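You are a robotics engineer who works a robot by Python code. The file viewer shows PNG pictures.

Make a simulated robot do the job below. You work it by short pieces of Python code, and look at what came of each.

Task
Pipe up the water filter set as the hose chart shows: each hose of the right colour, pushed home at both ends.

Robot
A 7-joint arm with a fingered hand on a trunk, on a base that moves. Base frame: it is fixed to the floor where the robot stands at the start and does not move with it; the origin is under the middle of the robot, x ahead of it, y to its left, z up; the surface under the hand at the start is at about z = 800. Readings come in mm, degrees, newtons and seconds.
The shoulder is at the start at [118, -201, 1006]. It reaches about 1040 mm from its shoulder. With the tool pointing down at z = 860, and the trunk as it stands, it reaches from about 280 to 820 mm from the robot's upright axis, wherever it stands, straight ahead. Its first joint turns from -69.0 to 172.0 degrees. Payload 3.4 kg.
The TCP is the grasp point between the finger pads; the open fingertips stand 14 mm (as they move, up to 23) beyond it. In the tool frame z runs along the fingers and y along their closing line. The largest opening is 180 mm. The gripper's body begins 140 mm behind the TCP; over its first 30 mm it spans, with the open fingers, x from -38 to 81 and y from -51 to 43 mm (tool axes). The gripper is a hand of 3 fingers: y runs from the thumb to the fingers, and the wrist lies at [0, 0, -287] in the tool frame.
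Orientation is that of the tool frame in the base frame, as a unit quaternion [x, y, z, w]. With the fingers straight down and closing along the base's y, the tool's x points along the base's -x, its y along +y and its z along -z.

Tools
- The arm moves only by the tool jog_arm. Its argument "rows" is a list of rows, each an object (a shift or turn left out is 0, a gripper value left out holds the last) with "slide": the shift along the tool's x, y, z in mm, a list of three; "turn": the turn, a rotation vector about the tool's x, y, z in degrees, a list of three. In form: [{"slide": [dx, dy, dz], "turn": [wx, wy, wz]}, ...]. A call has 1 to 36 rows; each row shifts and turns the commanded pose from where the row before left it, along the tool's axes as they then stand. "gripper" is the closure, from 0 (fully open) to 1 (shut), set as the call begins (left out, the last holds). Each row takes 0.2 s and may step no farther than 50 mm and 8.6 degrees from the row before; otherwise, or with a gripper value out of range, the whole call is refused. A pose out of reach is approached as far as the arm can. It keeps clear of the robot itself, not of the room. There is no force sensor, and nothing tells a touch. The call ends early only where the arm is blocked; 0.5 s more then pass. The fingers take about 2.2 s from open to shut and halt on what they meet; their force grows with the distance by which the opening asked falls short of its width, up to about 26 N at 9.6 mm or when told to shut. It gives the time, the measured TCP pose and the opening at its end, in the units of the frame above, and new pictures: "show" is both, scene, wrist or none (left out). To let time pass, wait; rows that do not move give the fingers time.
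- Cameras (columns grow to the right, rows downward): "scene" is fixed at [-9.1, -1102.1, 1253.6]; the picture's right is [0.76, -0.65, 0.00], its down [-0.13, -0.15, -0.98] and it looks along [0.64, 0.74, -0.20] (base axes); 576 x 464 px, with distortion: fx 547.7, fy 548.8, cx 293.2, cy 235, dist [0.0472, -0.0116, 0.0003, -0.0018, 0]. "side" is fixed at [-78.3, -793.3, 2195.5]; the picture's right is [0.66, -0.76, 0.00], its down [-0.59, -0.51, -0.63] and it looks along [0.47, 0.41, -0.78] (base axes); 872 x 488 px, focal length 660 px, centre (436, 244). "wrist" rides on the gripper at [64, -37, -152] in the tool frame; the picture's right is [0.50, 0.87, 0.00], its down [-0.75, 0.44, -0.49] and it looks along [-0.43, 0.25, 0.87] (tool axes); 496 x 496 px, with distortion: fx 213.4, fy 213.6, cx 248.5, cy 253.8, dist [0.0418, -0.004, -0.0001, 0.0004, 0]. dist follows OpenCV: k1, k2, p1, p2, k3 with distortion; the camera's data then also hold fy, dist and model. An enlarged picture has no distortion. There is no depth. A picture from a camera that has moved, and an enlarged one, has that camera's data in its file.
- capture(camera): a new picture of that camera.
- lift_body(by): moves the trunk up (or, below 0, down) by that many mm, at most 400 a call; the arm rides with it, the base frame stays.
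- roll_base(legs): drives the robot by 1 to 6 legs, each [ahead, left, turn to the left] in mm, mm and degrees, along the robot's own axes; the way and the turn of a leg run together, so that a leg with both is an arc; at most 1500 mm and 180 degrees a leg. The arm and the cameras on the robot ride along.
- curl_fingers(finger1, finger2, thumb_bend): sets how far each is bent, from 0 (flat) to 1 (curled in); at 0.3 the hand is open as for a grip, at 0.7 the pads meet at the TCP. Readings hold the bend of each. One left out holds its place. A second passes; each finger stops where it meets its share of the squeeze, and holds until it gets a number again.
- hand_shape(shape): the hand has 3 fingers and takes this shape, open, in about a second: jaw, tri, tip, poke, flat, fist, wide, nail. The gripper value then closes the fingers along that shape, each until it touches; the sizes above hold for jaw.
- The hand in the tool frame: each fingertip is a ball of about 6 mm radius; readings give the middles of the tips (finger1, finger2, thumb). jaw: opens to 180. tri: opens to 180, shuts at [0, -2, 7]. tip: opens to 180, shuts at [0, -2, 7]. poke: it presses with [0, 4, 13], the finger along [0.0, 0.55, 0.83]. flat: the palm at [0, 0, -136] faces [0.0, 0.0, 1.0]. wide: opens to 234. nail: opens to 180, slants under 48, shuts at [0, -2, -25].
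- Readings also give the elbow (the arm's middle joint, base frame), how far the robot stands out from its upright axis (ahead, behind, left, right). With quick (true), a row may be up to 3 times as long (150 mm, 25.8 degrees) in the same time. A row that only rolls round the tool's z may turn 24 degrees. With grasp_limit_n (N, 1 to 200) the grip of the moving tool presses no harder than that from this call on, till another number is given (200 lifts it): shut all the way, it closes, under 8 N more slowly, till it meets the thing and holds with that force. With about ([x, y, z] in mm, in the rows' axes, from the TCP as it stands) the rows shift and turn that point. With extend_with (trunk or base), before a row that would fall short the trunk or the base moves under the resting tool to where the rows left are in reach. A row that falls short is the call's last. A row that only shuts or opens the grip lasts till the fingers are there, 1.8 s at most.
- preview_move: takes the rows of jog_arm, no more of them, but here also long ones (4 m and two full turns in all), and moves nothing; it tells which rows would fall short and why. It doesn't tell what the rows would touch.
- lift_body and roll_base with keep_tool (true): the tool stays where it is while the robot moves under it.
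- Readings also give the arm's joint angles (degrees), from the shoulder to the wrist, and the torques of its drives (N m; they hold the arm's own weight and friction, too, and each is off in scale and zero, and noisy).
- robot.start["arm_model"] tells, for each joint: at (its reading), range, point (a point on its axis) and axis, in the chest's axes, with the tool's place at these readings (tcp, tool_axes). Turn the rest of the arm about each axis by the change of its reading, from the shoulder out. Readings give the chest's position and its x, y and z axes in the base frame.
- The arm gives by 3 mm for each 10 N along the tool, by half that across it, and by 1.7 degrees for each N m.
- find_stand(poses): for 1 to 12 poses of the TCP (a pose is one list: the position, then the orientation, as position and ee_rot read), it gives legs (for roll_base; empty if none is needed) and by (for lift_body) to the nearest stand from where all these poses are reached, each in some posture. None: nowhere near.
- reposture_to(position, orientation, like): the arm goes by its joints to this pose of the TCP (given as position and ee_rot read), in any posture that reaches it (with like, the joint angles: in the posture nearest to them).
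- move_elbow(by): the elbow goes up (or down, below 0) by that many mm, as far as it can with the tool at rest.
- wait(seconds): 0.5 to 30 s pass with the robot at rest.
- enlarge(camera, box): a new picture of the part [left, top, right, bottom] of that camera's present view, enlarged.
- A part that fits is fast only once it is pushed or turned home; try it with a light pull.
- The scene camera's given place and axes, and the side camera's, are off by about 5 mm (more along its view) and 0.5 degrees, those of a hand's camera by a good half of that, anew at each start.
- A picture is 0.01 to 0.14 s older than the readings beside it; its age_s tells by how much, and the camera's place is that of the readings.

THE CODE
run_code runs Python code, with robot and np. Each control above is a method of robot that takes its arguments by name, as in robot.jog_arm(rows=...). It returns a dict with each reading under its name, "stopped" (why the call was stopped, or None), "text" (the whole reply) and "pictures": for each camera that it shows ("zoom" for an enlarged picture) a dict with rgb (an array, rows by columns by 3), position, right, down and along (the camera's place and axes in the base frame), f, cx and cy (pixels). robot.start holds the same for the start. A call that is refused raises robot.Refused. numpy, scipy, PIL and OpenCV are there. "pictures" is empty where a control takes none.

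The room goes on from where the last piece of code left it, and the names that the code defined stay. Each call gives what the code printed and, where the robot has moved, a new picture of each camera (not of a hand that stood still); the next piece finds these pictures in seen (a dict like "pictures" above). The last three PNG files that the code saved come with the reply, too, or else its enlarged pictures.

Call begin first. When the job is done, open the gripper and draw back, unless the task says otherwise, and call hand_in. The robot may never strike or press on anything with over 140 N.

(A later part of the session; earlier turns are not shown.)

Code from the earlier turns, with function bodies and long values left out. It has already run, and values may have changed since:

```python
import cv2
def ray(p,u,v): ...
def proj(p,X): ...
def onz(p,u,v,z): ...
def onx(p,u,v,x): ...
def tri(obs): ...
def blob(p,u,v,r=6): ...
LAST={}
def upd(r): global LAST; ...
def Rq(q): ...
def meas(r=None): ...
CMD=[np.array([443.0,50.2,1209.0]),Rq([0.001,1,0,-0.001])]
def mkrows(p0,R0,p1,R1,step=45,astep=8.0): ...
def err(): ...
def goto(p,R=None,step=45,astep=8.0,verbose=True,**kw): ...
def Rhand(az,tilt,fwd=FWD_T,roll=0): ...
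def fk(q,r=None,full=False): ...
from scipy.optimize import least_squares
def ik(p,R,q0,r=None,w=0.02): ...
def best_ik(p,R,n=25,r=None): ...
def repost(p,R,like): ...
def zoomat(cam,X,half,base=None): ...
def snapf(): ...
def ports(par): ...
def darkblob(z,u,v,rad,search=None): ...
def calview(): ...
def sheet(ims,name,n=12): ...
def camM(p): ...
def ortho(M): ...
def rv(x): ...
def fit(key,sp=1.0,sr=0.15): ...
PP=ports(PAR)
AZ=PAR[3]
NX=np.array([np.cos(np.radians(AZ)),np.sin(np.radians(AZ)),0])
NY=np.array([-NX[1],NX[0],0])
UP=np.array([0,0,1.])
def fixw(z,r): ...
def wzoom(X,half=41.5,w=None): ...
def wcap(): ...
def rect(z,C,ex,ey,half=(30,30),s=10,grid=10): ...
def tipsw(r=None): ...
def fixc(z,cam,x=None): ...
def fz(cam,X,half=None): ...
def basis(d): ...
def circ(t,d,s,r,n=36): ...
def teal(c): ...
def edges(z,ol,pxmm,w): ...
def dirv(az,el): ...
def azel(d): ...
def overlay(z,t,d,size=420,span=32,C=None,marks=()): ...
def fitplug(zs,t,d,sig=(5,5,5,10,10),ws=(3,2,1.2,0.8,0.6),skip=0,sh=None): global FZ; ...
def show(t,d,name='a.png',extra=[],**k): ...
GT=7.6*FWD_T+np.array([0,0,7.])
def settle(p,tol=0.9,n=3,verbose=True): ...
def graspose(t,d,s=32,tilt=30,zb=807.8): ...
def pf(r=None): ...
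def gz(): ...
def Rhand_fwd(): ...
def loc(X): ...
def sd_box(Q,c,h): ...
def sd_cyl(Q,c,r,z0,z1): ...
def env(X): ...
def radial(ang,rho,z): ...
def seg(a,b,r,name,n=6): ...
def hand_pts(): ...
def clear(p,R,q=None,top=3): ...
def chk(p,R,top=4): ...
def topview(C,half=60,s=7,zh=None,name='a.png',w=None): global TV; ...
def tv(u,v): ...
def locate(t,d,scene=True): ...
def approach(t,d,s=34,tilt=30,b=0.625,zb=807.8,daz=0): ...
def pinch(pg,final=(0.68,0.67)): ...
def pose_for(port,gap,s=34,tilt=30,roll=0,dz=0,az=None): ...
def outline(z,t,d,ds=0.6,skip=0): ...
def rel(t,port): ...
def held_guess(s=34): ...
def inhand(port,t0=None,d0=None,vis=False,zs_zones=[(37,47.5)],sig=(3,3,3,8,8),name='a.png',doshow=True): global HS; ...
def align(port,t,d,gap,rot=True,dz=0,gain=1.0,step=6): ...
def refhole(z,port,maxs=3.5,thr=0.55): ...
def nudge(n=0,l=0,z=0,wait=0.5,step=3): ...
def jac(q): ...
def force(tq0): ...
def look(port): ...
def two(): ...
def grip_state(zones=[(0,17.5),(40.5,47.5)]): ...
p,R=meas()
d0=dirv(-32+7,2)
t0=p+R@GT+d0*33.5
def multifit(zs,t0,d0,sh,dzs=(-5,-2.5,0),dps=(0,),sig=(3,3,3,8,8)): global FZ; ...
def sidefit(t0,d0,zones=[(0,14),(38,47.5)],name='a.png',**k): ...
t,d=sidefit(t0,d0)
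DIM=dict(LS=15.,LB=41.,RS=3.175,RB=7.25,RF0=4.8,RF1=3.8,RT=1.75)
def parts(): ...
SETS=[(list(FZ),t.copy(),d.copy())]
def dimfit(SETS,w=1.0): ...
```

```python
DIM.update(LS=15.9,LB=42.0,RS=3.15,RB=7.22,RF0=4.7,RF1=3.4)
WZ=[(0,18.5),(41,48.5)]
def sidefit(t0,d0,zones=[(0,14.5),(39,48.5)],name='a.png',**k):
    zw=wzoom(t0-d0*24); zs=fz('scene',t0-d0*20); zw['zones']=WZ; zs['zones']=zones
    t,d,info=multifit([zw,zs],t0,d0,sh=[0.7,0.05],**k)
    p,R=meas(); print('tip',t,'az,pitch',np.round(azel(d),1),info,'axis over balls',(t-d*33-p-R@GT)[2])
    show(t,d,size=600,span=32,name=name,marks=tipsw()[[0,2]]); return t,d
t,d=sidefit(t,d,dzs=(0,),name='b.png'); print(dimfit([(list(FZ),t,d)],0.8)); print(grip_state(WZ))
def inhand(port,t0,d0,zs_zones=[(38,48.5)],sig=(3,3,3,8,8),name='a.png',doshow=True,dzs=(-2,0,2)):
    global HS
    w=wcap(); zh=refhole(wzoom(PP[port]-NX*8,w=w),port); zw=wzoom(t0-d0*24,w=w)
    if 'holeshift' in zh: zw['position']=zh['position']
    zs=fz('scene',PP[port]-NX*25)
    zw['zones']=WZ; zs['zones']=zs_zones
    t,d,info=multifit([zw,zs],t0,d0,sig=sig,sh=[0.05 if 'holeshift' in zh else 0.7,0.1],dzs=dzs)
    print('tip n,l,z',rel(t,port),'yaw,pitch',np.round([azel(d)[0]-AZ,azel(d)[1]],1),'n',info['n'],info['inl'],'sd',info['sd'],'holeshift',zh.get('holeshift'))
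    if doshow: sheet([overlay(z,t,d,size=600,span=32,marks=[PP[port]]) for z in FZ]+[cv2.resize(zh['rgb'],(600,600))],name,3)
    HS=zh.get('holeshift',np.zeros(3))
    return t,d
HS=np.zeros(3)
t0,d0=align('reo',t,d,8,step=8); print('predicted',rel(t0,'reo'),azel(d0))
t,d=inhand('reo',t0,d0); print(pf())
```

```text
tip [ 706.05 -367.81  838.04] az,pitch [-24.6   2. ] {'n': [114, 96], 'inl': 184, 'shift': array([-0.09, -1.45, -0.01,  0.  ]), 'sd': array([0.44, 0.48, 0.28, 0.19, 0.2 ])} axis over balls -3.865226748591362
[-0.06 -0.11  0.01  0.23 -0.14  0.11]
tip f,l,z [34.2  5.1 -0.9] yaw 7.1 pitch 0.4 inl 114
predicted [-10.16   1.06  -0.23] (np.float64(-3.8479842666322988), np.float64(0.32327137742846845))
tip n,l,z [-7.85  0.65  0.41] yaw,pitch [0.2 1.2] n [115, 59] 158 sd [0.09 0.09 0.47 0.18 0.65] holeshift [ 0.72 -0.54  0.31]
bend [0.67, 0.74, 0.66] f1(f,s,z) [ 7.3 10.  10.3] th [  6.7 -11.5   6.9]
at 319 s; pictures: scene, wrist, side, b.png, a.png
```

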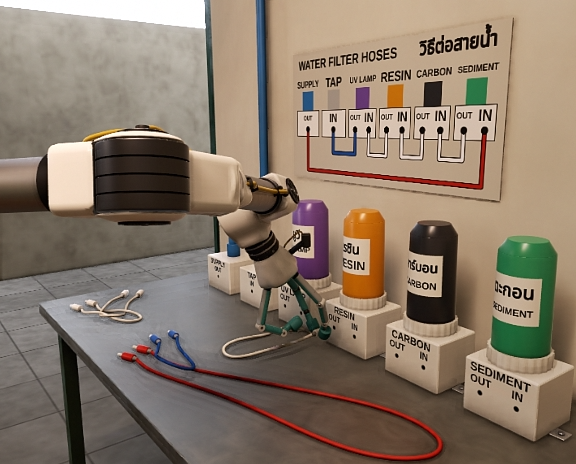

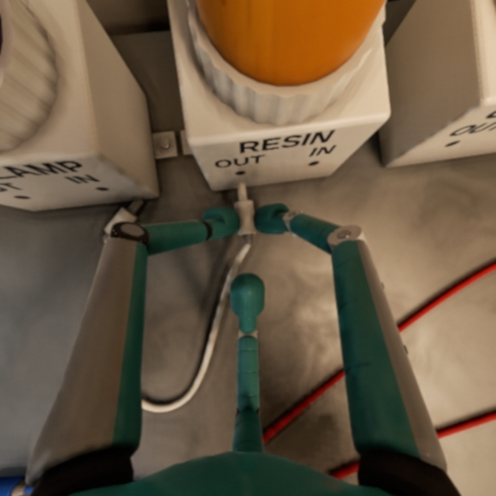

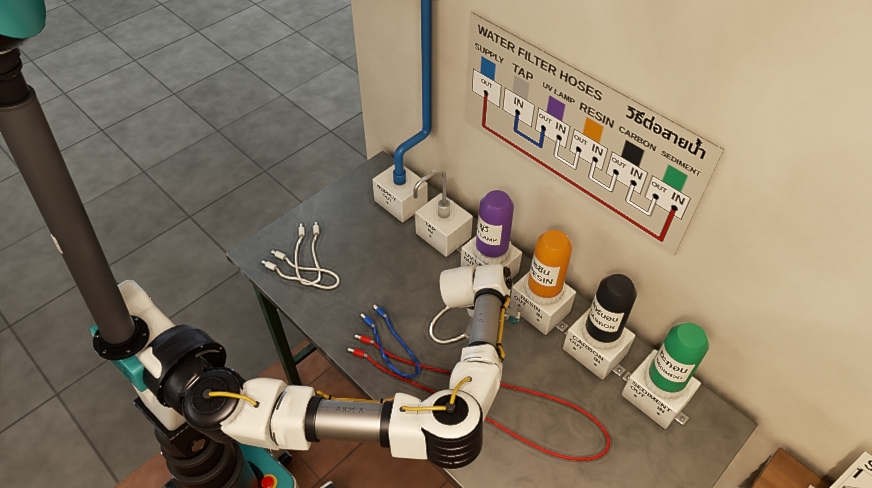

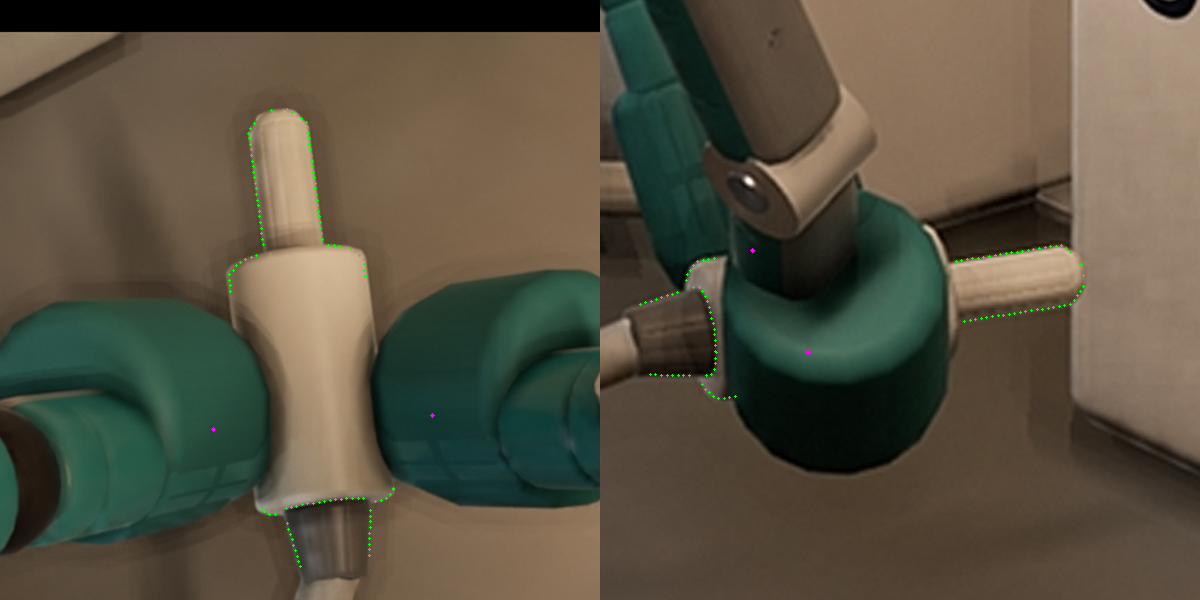

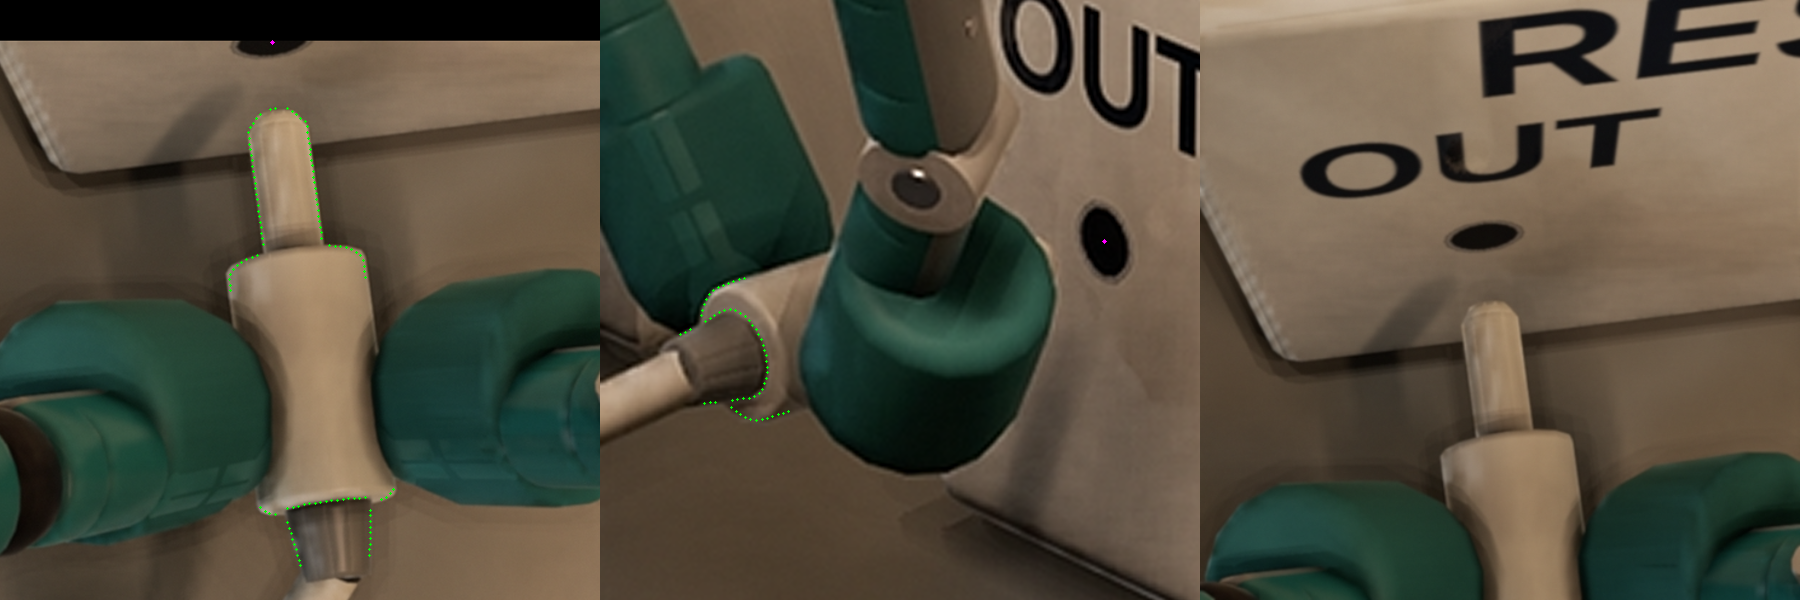

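```python
t0,d0=align('reo',t,d,3,rot=False,dz=0.3)
t,d=inhand('reo',t0,d0,dzs=(0,),doshow=False)
e=rel(t,'reo'); tq0=np.array(LAST['joint torques']); ims=[]
nudge(n=2,l=-e[1],z=0.3-e[2]); t,d=inhand('reo',t+NX*2-NY*e[1],d,dzs=(0,),doshow=False); ims+=look('reo')[:1]
for k in range(2):
    nudge(n=2); print(rel(meas()[0],'reo'),rel(CMD[0],'reo'),force(tq0),pf()); ims+=look('reo')[:1]
sheet(ims,'a.png',3)
```

```text
tip n,l,z [-3.51  0.08  0.41] yaw,pitch [0.3 1.7] n [109, 58] 145 sd [0.09 0.1  0.51 0.18 0.69] holeshift [0.63 0.98 0.18]
tip n,l,z [-1.24  0.34  1.  ] yaw,pitch [0.2 1.8] n [112, 59] 150 sd [0.09 0.09 0.49 0.18 0.66] holeshift [ 1.17 -0.95  0.45]
[-45.53   0.19   5.37] [-43.59   0.33   5.47] [-0.  -0.   0.2] bend [0.67, 0.74, 0.66] f1(f,s,z) [ 7.3 10.  10.3] th [  6.7 -11.5   6.9]
[-41.81   1.44   6.17] [-41.59   0.33   5.47] [0.5 0.3 0.4] bend [0.67, 0.74, 0.66] f1(f,s,z) [ 7.3 10.  10.3] th [  6.7 -11.5   6.9]
at 324 s; pictures: scene, wrist, side, a.png
```

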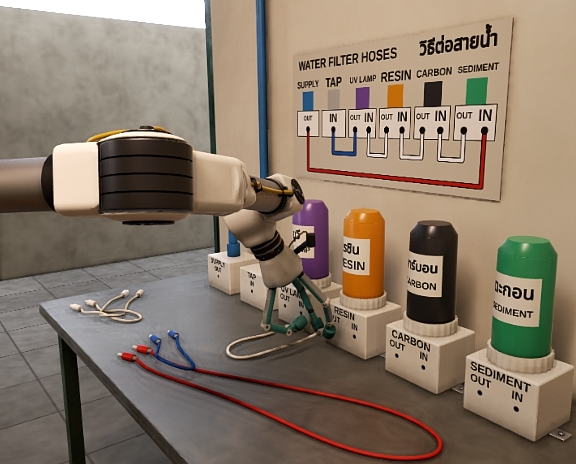

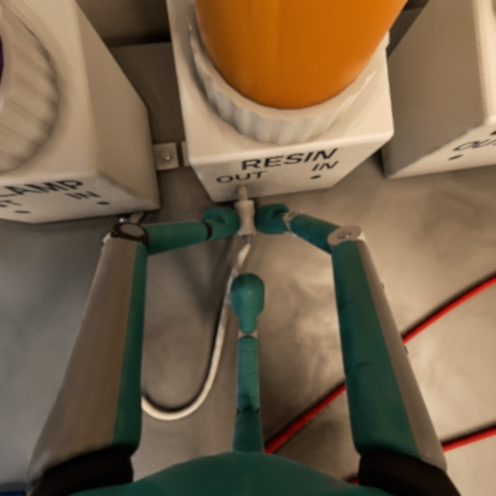

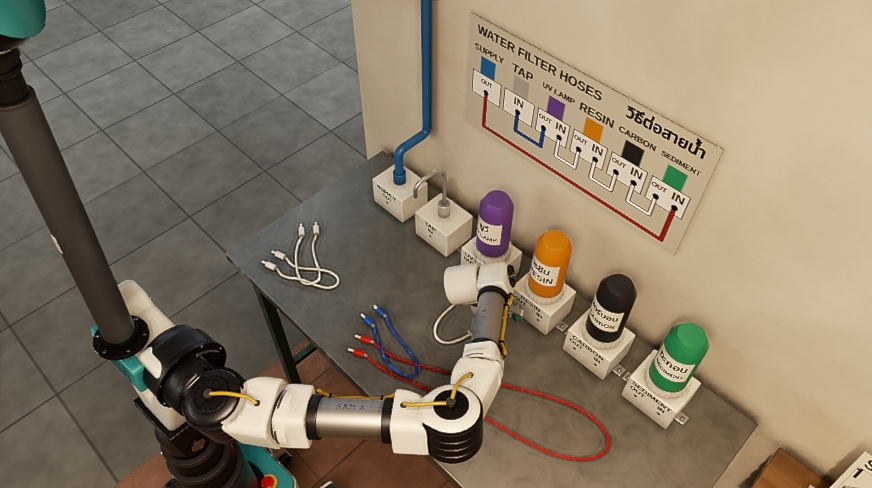

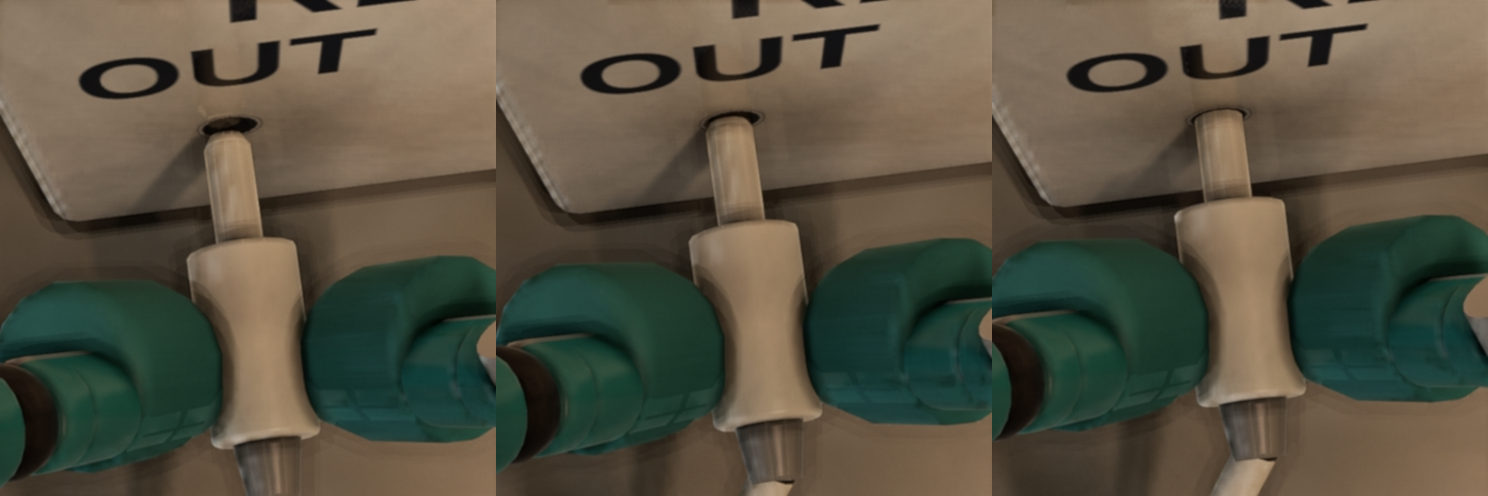

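```python
ims=[]
for k in range(4):
    nudge(n=3); print(rel(meas()[0],'reo'),rel(CMD[0],'reo'),force(tq0),pf()); ims+=look('reo')
sheet(ims,'a.png',4)
```

```text
[-40.48   1.03   5.57] [-38.59   0.33   5.47] [ 1.8 -0.   1.5] bend [0.67, 0.74, 0.66] f1(f,s,z) [ 6.9 10.2  9.4] th [  6.7 -11.5   6.9]
[-38.3   -0.02   5.17] [-35.59   0.33   5.47] [ 4.4 -0.  -0.3] bend [0.67, 0.74, 0.66] f1(f,s,z) [ 6.9 10.2  9.4] th [  6.  -10.5   5.9]
[-32.58  -1.64   4.97] [-32.59   0.33   5.47] [-0.3 -0.3 -0.2] bend [0.68, 0.74, 0.66] f1(f,s,z) [ 3.8 10.   9.1] th [  7.6 -12.7   7.3]
[-31.51   0.33   5.67] [-29.59   0.33   5.47] [ 1.5  0.4 -0.4] bend [0.7, 0.74, 0.66] f1(f,s,z) [2.6 6.9 7.4] th [  8.6 -15.1   8.4]
at 330 s; pictures: scene, wrist, side, a.png
```

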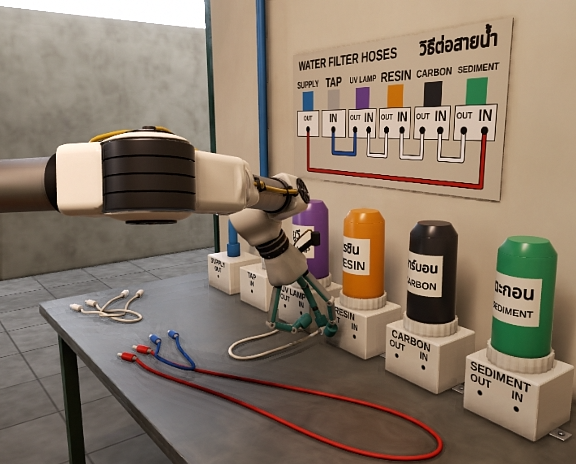

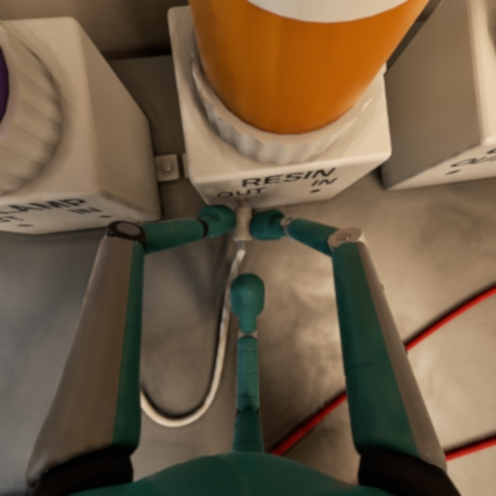

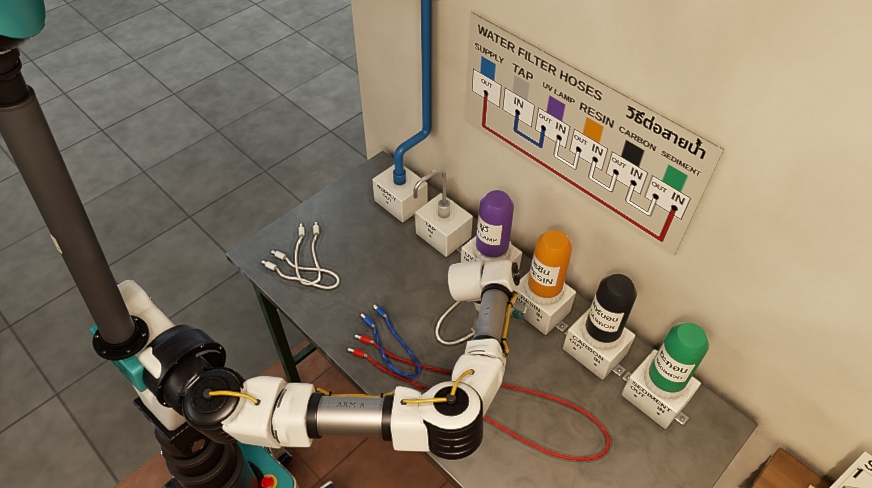

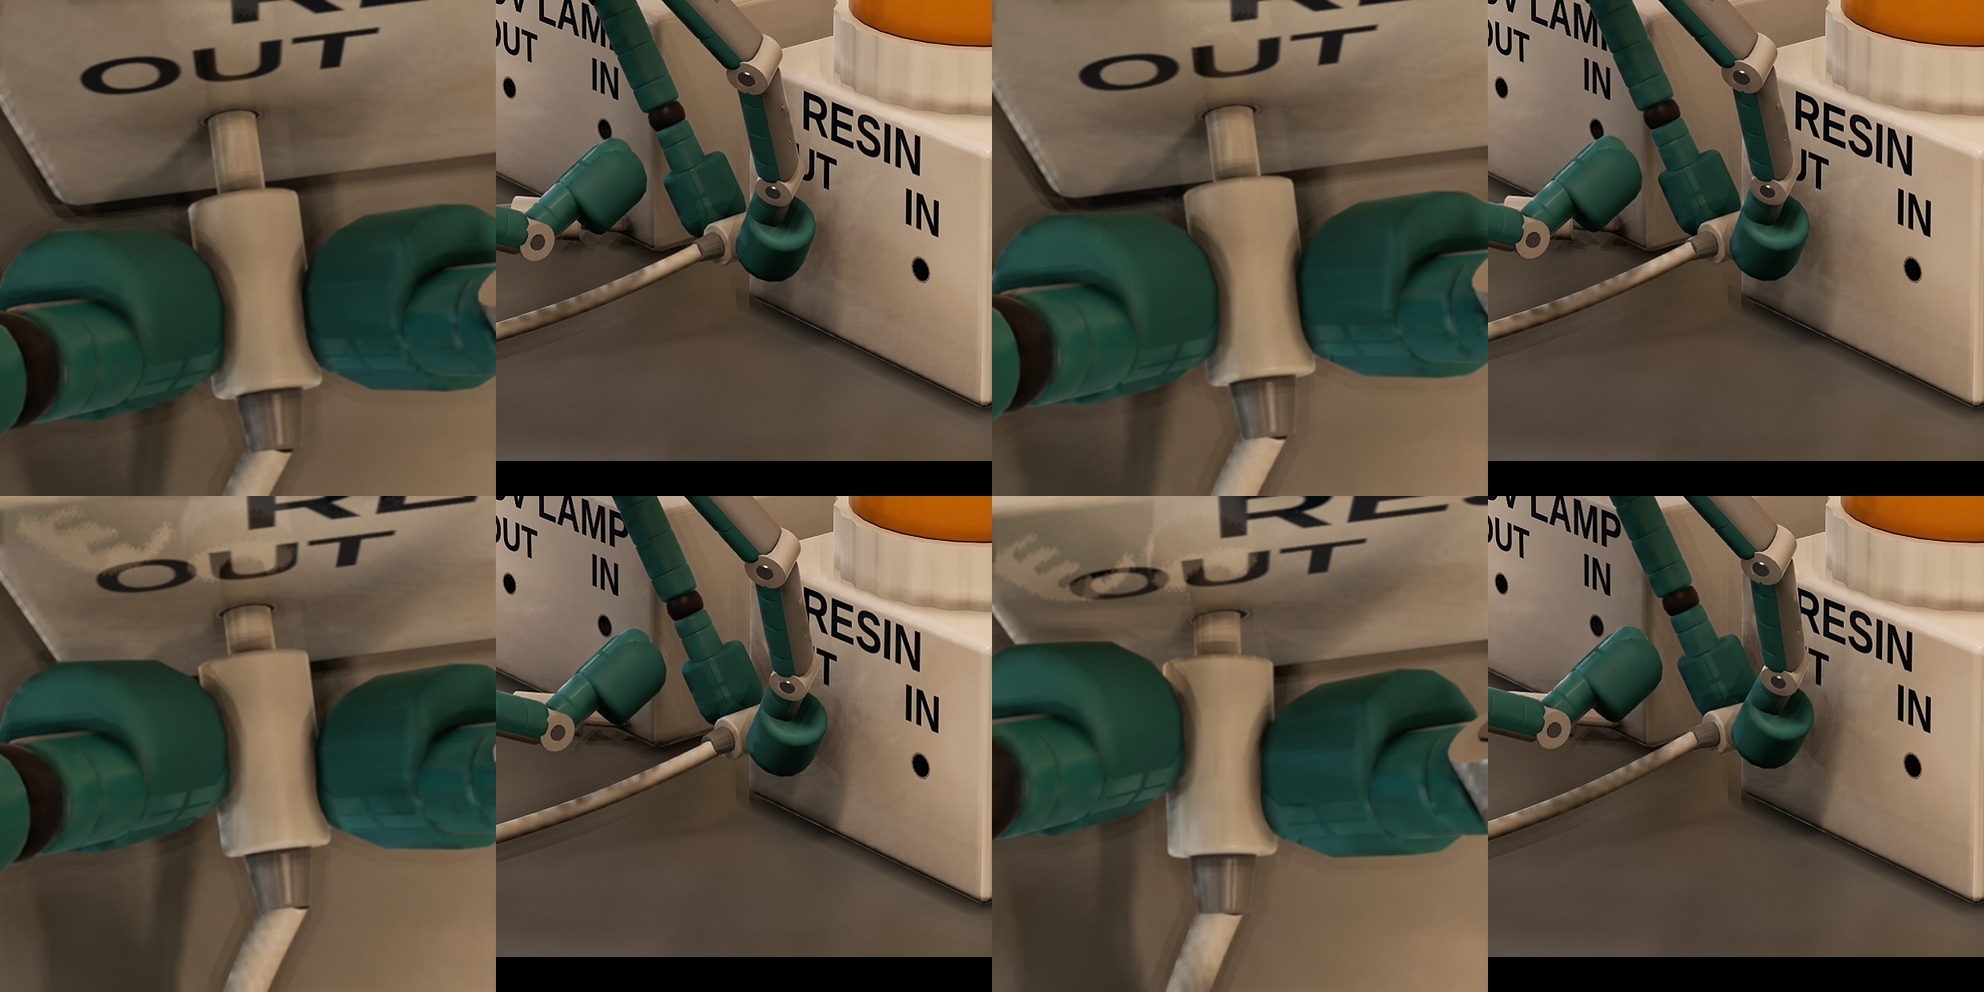

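```python
upd(robot.curl_fingers(finger1=0.635,thumb_bend=0.635)); upd(robot.wait(seconds=0.6)); print(pf())
R=Rhand(AZ,32); p=PP['reo']-NX*(47-10.5)-R@GT
goto(p,R,step=4,astep=3); settle(p,n=2)
def seated(port,depth0,name='a.png',doshow=True):
    """depth of the stem in the port; the neighbour hole or the scene picture ties the wrist camera"""
    t0=PP[port]+NX*depth0; zw=wzoom(t0-NX*28); zs=fz('scene',PP[port]-NX*20)
    zw['zones']=[(15.5,48.5)]; zs['zones']=[(15.5,48.5)]
    t,d,info=fitplug([zw,zs],t0,NX.copy(),sig=(4,1,0.5,3,3),sh=[0.8,0.05],ws=(3,2,1,0.6))
    print('tip n,l,z',rel(t,port),'yaw,pitch',np.round([azel(d)[0]-AZ,azel(d)[1]],1),info['n'],info['inl'],'wrist shift',info['shift'][:2])
    if doshow: show(t,d,size=600,span=32,name=name,marks=list(tipsw()[[0,2]])+[PP[port]])
    return t,d
t,d=seated('reo',10.5)
```

```text
bend [0.63, 0.74, 0.63] f1(f,s,z) [10.8 20.2  6.8] th [ 10.8 -18.9   7.3]
at [ 691.57 -355.11  841.24] err [-0.77 -0.09 -0.04] [ 0.15 -0.07 -0.33] q [105.4, 63.3, -110.1, 93.5, -108.1, 52.5, -17.5]
settled [-0.47 -0.09  0.36] cmd off [ 0.74 -0.35  0.12]
tip n,l,z [ 9.25 -0.32  0.45] yaw,pitch [-3.1  0.9] [129, 89] 149 wrist shift [-0.52  0.42]
at 334 s; pictures: scene, wrist, side, a.png
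```

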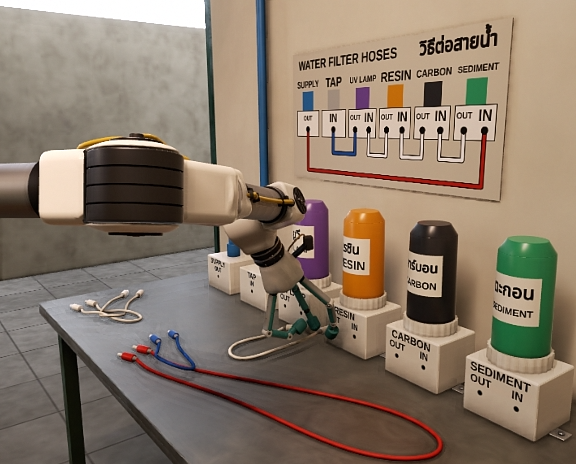

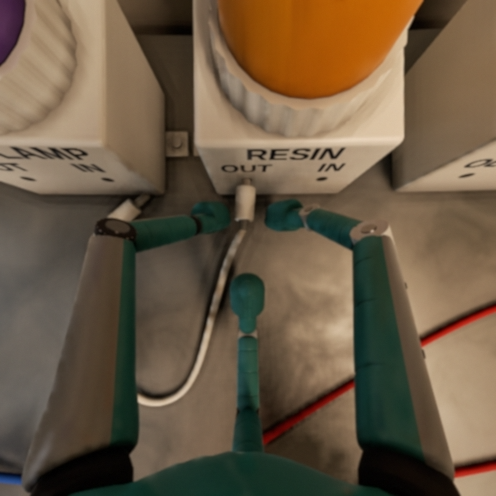

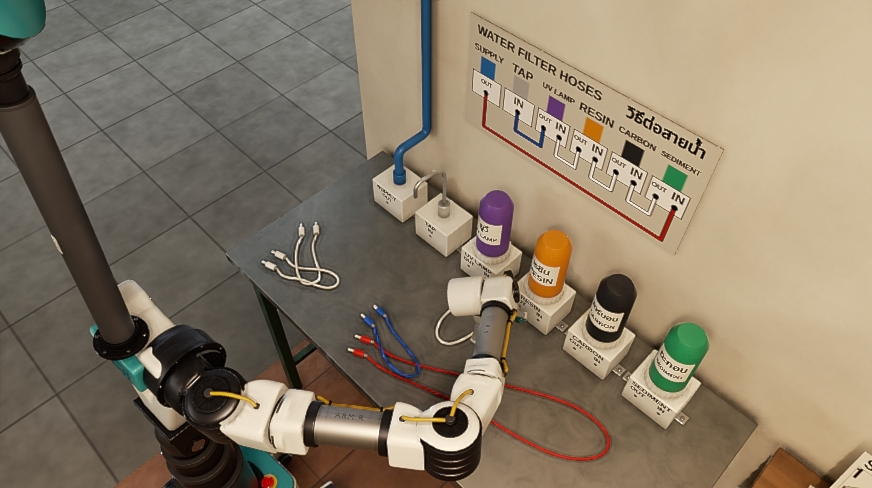

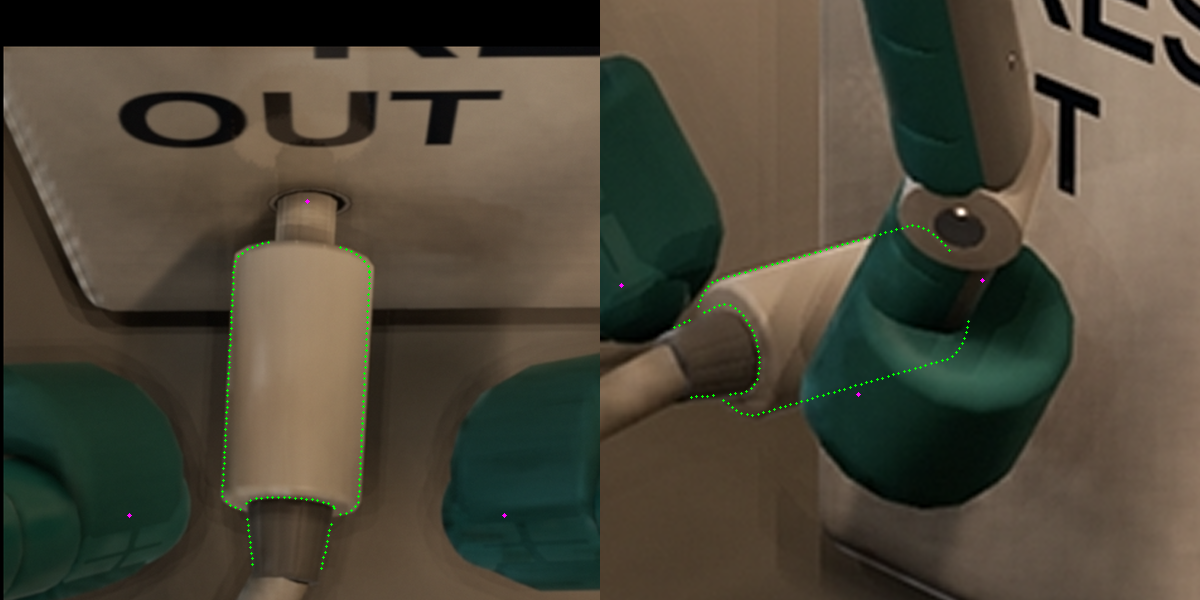

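```python
nudge(l=1.0,z=1.5,n=-0.5)
for b in [(0.665,0.665),(0.68,0.68),(0.69,0.688)]:
    upd(robot.curl_fingers(finger1=b[0],thumb_bend=b[1])); print(pf())
upd(robot.wait(seconds=0.5)); print(pf())
tq0=np.array(LAST['joint torques']); ims=look('reo')
for k in range(3):
    nudge(n=3); F=force(tq0); print(rel(meas()[0],'reo'),rel(CMD[0],'reo'),F,pf()); ims+=look('reo')
    if F[0]>20: break
sheet(ims,'a.png',4)
```

```text
bend [0.66, 0.74, 0.66] f1(f,s,z) [ 7.4 13.   8.1] th [  7.9 -13.5   7.4]
bend [0.68, 0.74, 0.68] f1(f,s,z) [ 5.7 10.1  7.4] th [  5.4 -10.2   7.1]
bend [0.69, 0.74, 0.68] f1(f,s,z) [3.6 8.4 7.5] th [  5.4 -10.2   7.1]
bend [0.69, 0.74, 0.68] f1(f,s,z) [3.6 8.4 7.5] th [  5.4 -10.2   7.1]
[-46.14   0.25   5.47] [-43.39   0.7    3.53] [ 6.2 -0.2 -0. ] bend [0.69, 0.74, 0.69] f1(f,s,z) [4.6 8.9 7.1] th [  5.9 -10.8   8.8]
[-44.05   0.49   3.87] [-40.39   0.7    3.53] [10.2  0.8 -0.9] bend [0.69, 0.74, 0.68] f1(f,s,z) [3.2 8.2 7.9] th [  5.4 -10.5   7.8]
[-43.66   0.62   2.67] [-37.39   0.7    3.53] [15.3  0.5 -1. ] bend [0.69, 0.74, 0.67] f1(f,s,z) [3.3 8.  6.8] th [  6.2 -10.7   6.9]
at 343 s; pictures: scene, wrist, side, a.png
```

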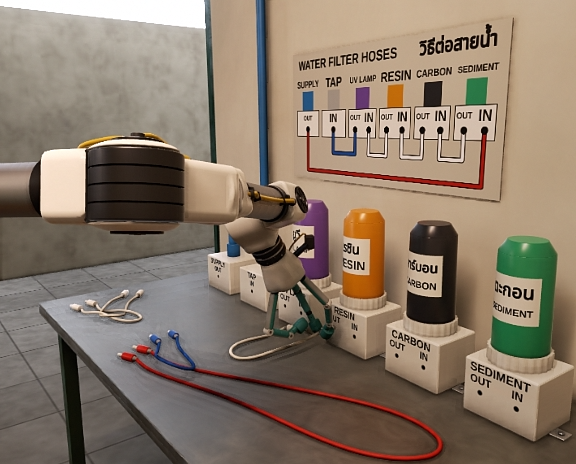

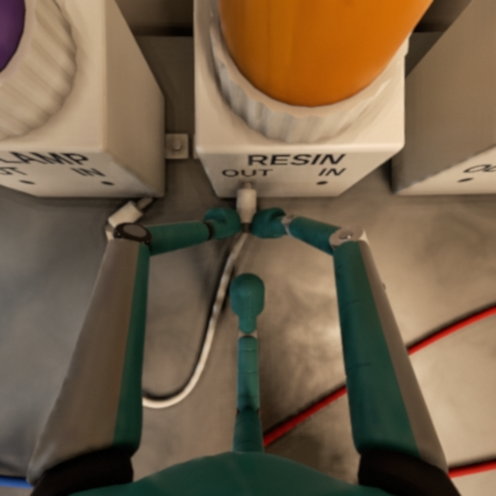

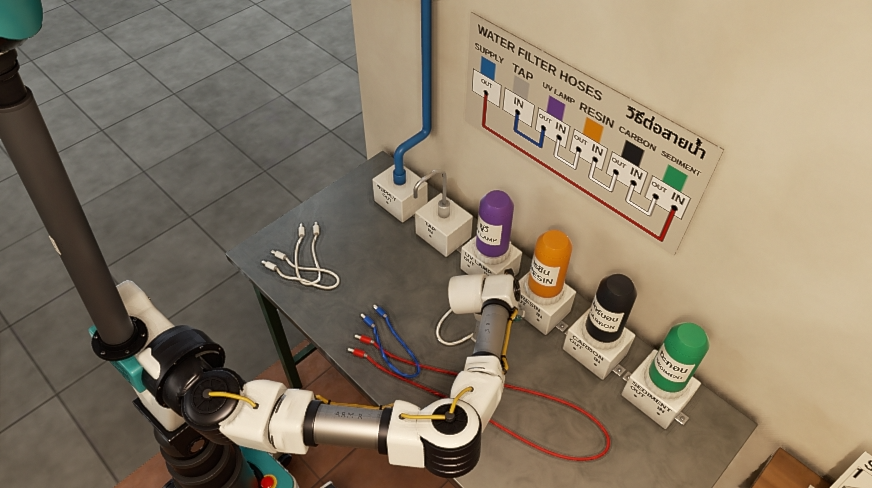

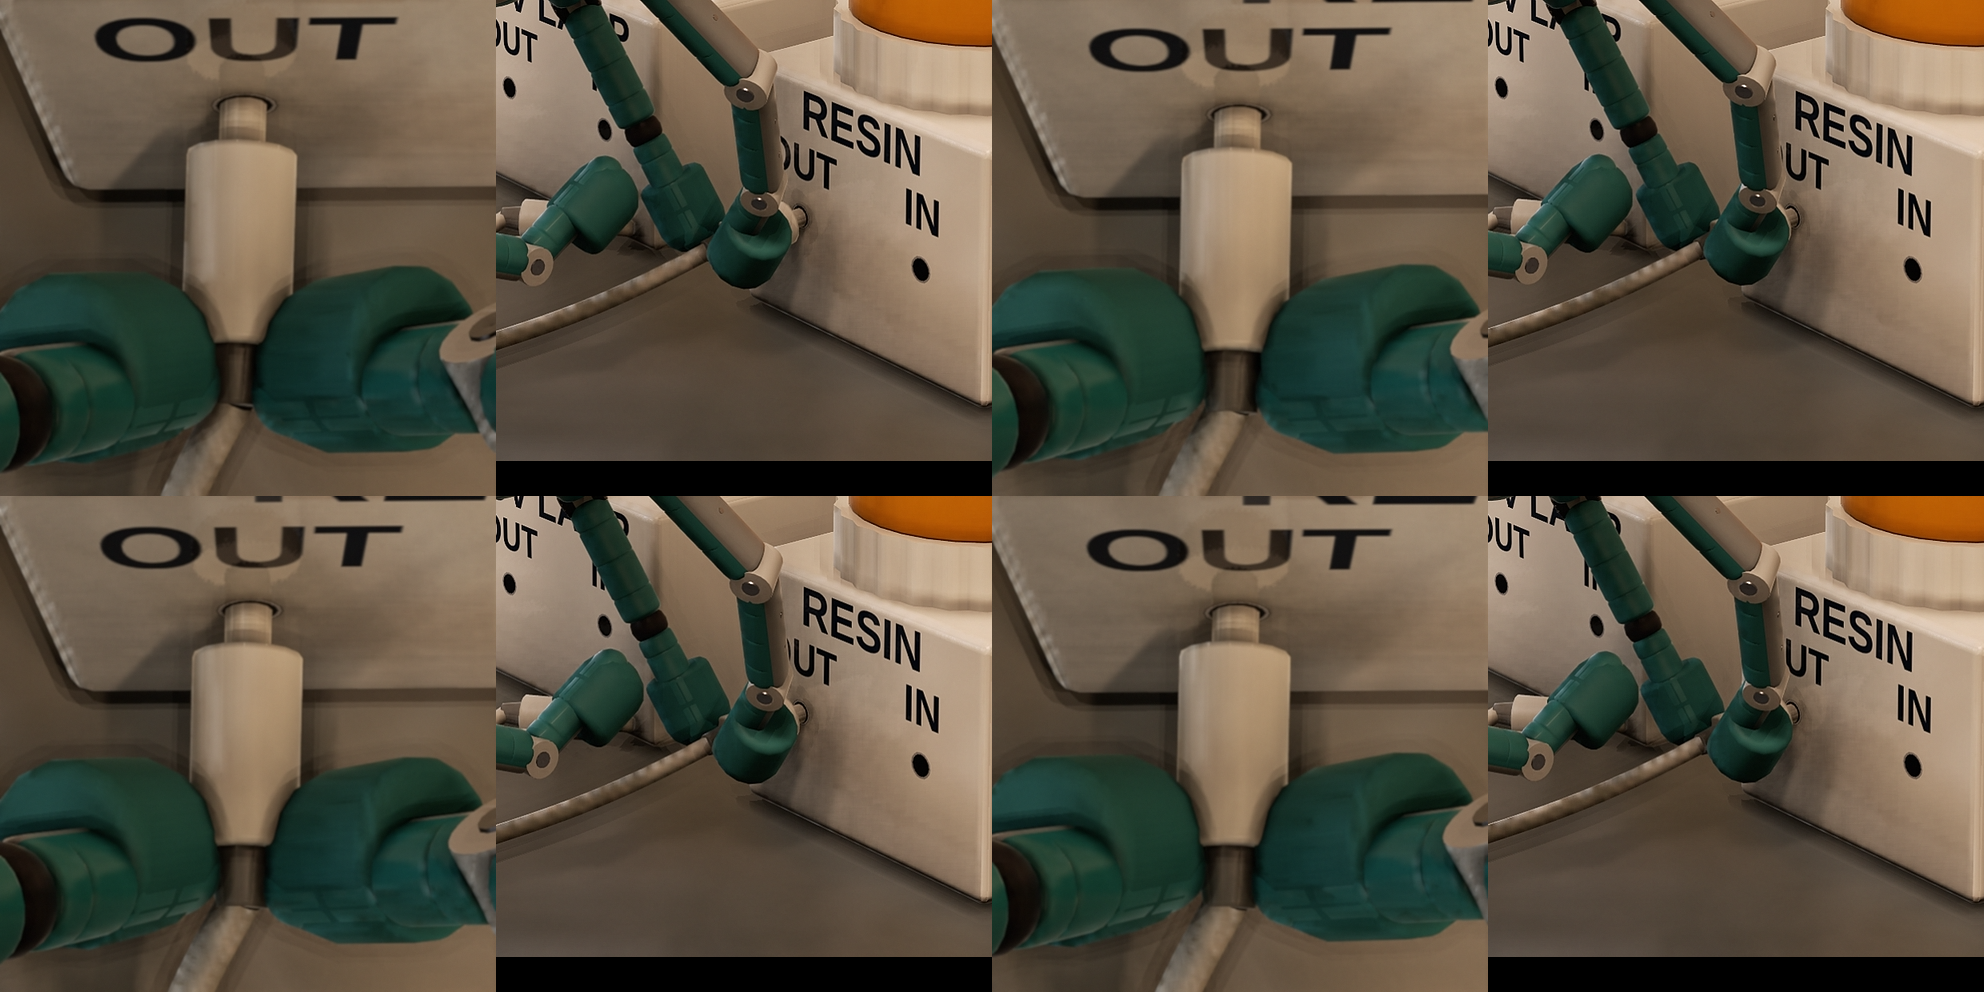

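```python
ims=[]
for k in range(4):
    nudge(n=2.5); F=force(tq0); print(rel(meas()[0],'reo'),rel(CMD[0],'reo'),F,pf()); ims+=look('reo')
    if F[0]>30: break
sheet(ims,'a.png',4)
```

```text
[-43.45   0.43   3.27] [-34.89   0.7    3.53] [18.9  0.  -1.9] bend [0.69, 0.74, 0.68] f1(f,s,z) [2.9 7.8 7.6] th [ 5.9 -9.6  7.8]
[-41.62   1.66   4.97] [-32.39   0.7    3.53] [19.1 -0.1 -1.1] bend [0.69, 0.74, 0.68] f1(f,s,z) [2.9 7.1 7.5] th [  7.5 -12.2   7.9]
[-35.9    2.94   4.77] [-29.89   0.7    3.53] [15.  -2.8 -3.2] bend [0.68, 0.74, 0.68] f1(f,s,z) [-1.8 12.1  7.6] th [ 3.8 -6.7  5.8]
[-34.31   3.15   5.97] [-27.39   0.7    3.53] [18.2 -3.8 -3.2] bend [0.68, 0.74, 0.68] f1(f,s,z) [-1.9 14.5  7.4] th [ 3.8 -6.7  5.8]
at 348 s; pictures: scene, wrist, side, a.png
```

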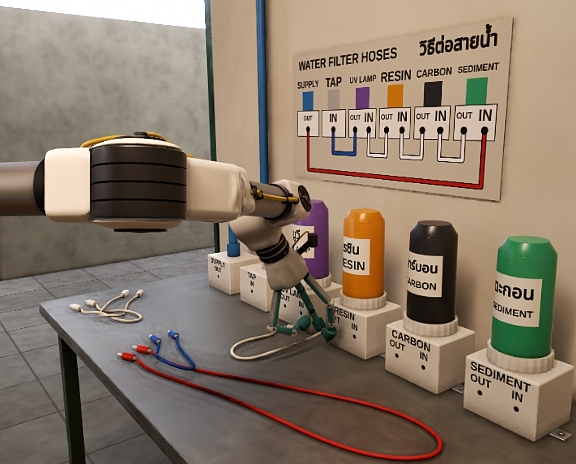

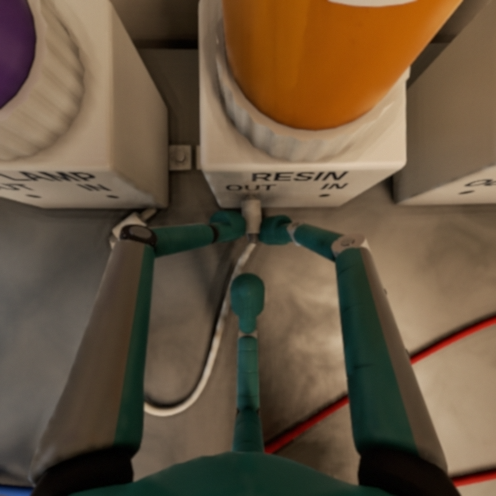

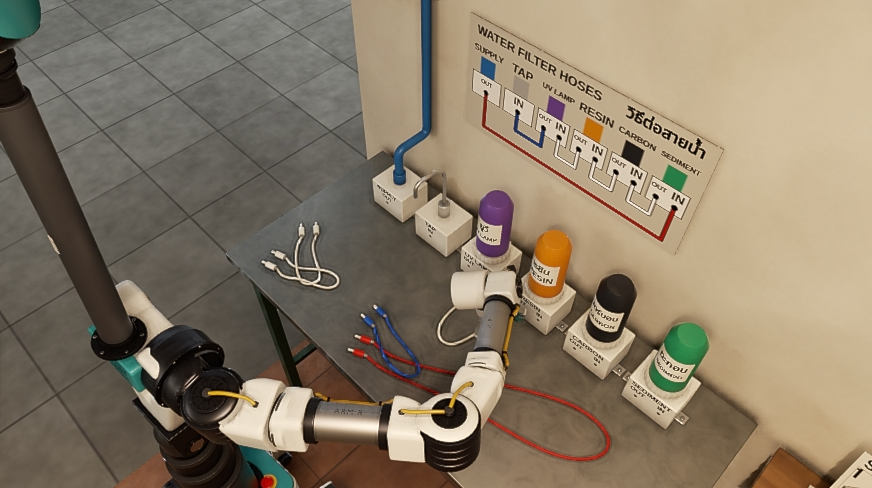

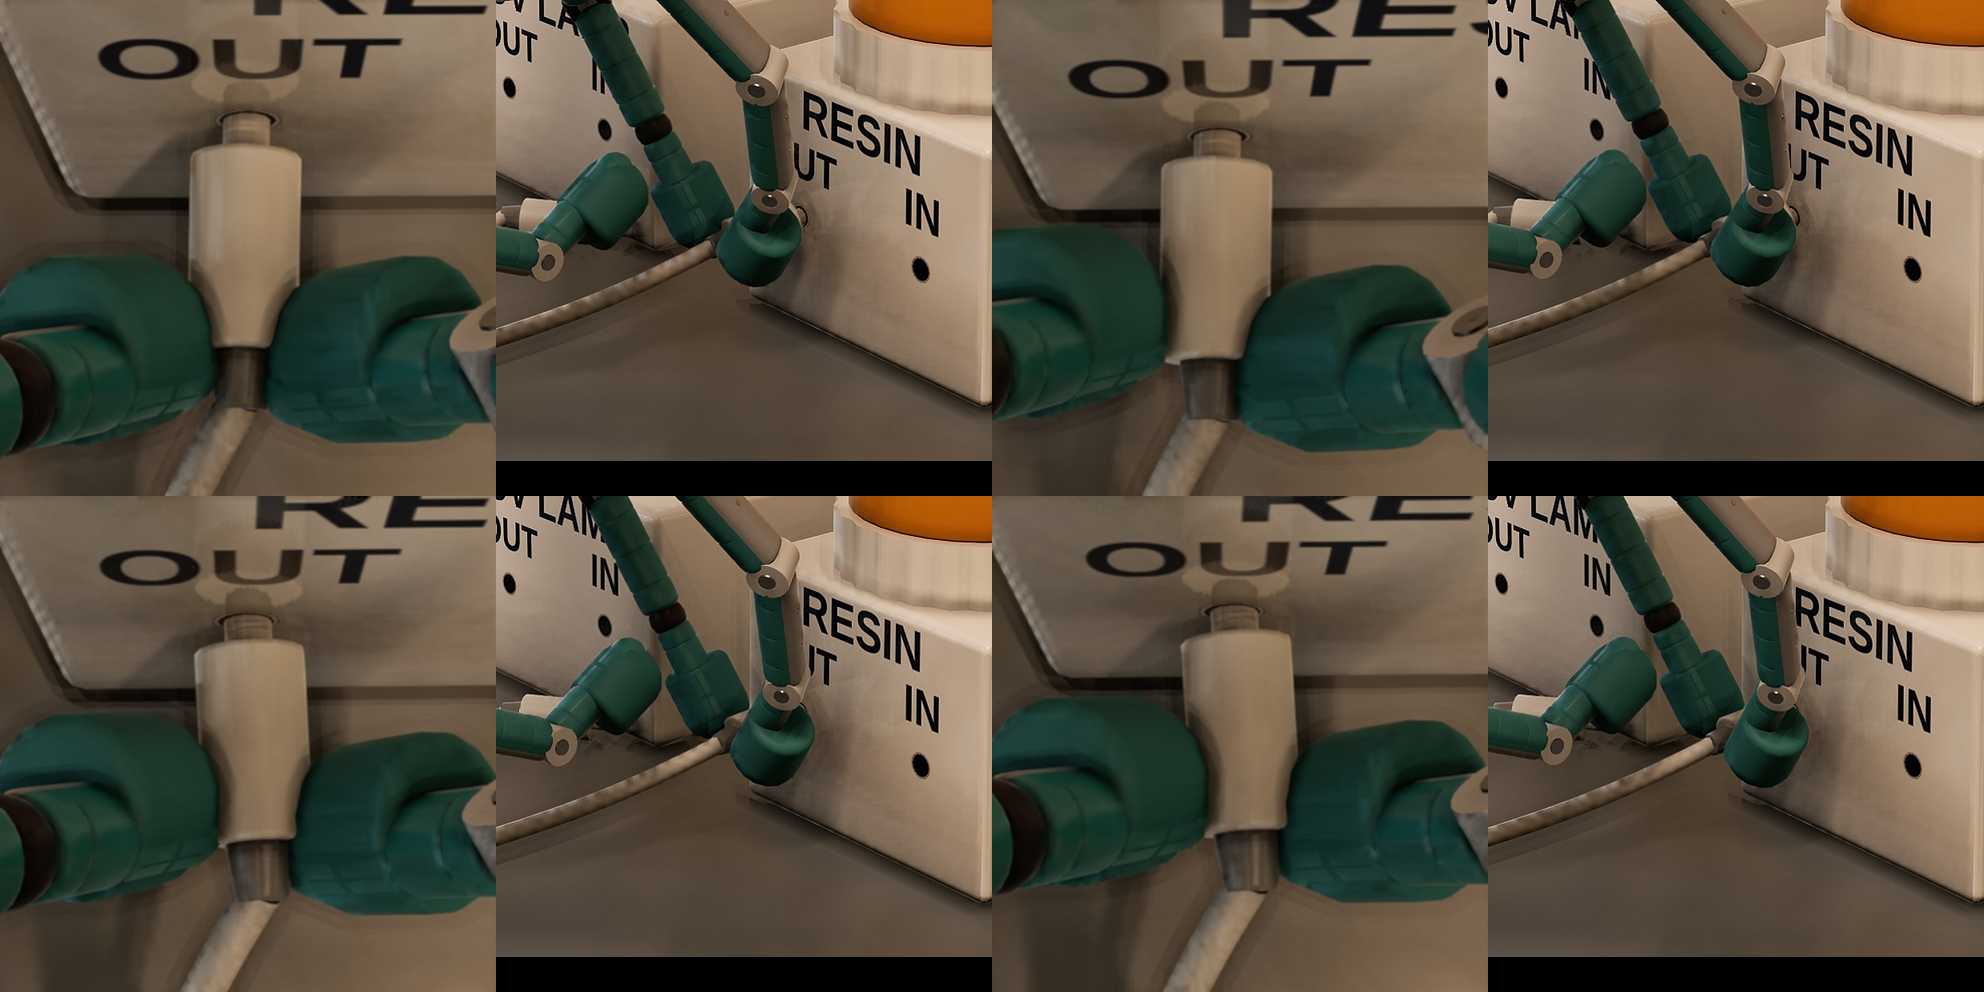

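```python
nudge(n=-9,wait=0)
upd(robot.curl_fingers(finger1=0.635,thumb_bend=0.635)); upd(robot.wait(seconds=0.6)); print(pf())
def behind(port,depth,dz=1.0,dl=0,tilt=32,roll=0):
    R=Rhand(AZ,tilt,roll=roll); p=PP[port]-NX*(48.5-depth)+UP*dz+NY*dl-R@GT
    goto(p,R,step=4,astep=3,verbose=False); settle(p,n=2)
behind('reo',12,dl=0.5)
t,d=seated('reo',12,name='b.png')
for b in [(0.665,0.665),(0.68,0.68),(0.695,0.692),(0.715,0.702)]:
    upd(robot.curl_fingers(finger1=b[0],thumb_bend=b[1])); print(pf())
upd(robot.wait(seconds=1.0)); print(pf())
tq0=np.array(LAST['joint torques']); ims=look('reo')[:1]
for k in range(7):
    nudge(n=4 if k<2 else 2.5); F=force(tq0); print(rel(meas()[0],'reo'),rel(CMD[0],'reo'),F,pf()); ims+=look('reo')[:1]
    T=np.array(LAST['fingertips'])
    if F[0]>32 or np.linalg.norm(T[0]-T[2])>21: break
sheet(ims,'a.png',4)
```

```text
bend [0.63, 0.74, 0.63] f1(f,s,z) [10.6 20.1  8.4] th [ 10.8 -19.1   6.4]
settled [-0.    0.31  0.46] cmd off [ 2.13 -0.28  0.83]
tip n,l,z [11.36 -0.23  0.42] yaw,pitch [1.5 0.9] [144, 81] 156 wrist shift [-0.46  0.49]
bend [0.66, 0.74, 0.66] f1(f,s,z) [ 8.  14.2  6.6] th [  7.7 -13.1   6.7]
bend [0.69, 0.74, 0.68] f1(f,s,z) [5.  8.5 5.1] th [ 5.6 -9.5  6.7]
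bend [0.67, 0.74, 0.7] f1(f,s,z) [ 4.  12.6  9.4] th [ 4.  -6.   9.8]
bend [0.69, 0.74, 0.7] f1(f,s,z) [3.4 8.1 8.5] th [ 5.1 -6.6  8.3]
bend [0.69, 0.74, 0.7] f1(f,s,z) [3.4 8.1 8.5] th [ 5.1 -6.6  8.3]
[-45.25   1.91   2.57] [-40.51   0.36   3.74] [ 5.9 -0.6 -0.4] bend [0.69, 0.74, 0.7] f1(f,s,z) [3.5 8.7 7.6] th [ 5.1 -6.6  8.3]
[-44.49   1.06   2.57] [-36.51   0.36   3.74] [13.9 -1.6  0.7] bend [0.69, 0.74, 0.7] f1(f,s,z) [2.4 7.  7.1] th [ 3.6 -8.1  8.2]
[-44.01   1.39   2.07] [-34.01   0.36   3.74] [17.5 -2.6  0.4] bend [0.69, 0.74, 0.7] f1(f,s,z) [2.4 7.  7.1] th [ 3.6 -8.1  8.2]
[-42.47   2.3    3.17] [-31.51   0.36   3.74] [21.4 -3.9 -1.3] bend [0.69, 0.74, 0.7] f1(f,s,z) [1.7 9.  7.1] th [ 2.9 -6.4  7.9]
[-42.09   2.63   3.07] [-29.01   0.36   3.74] [26.4 -5.1 -1.3] bend [0.69, 0.74, 0.7] f1(f,s,z) [1.7 9.  7.1] th [ 2.9 -6.4  7.9]
[-38.46   0.77   3.07] [-26.51   0.36   3.74] [25.2 -3.6 -2. ] bend [0.69, 0.74, 0.7] f1(f,s,z) [1.7 9.  7.1] th [ 4.  -6.1  8.1]
[-38.26   0.88   3.07] [-24.01   0.36   3.74] [28.7 -4.5 -3.3] bend [0.69, 0.74, 0.7] f1(f,s,z) [1.7 9.  7.1] th [ 2.6 -5.4  8. ]
at 370 s; pictures: scene, wrist, side, b.png, a.png
```

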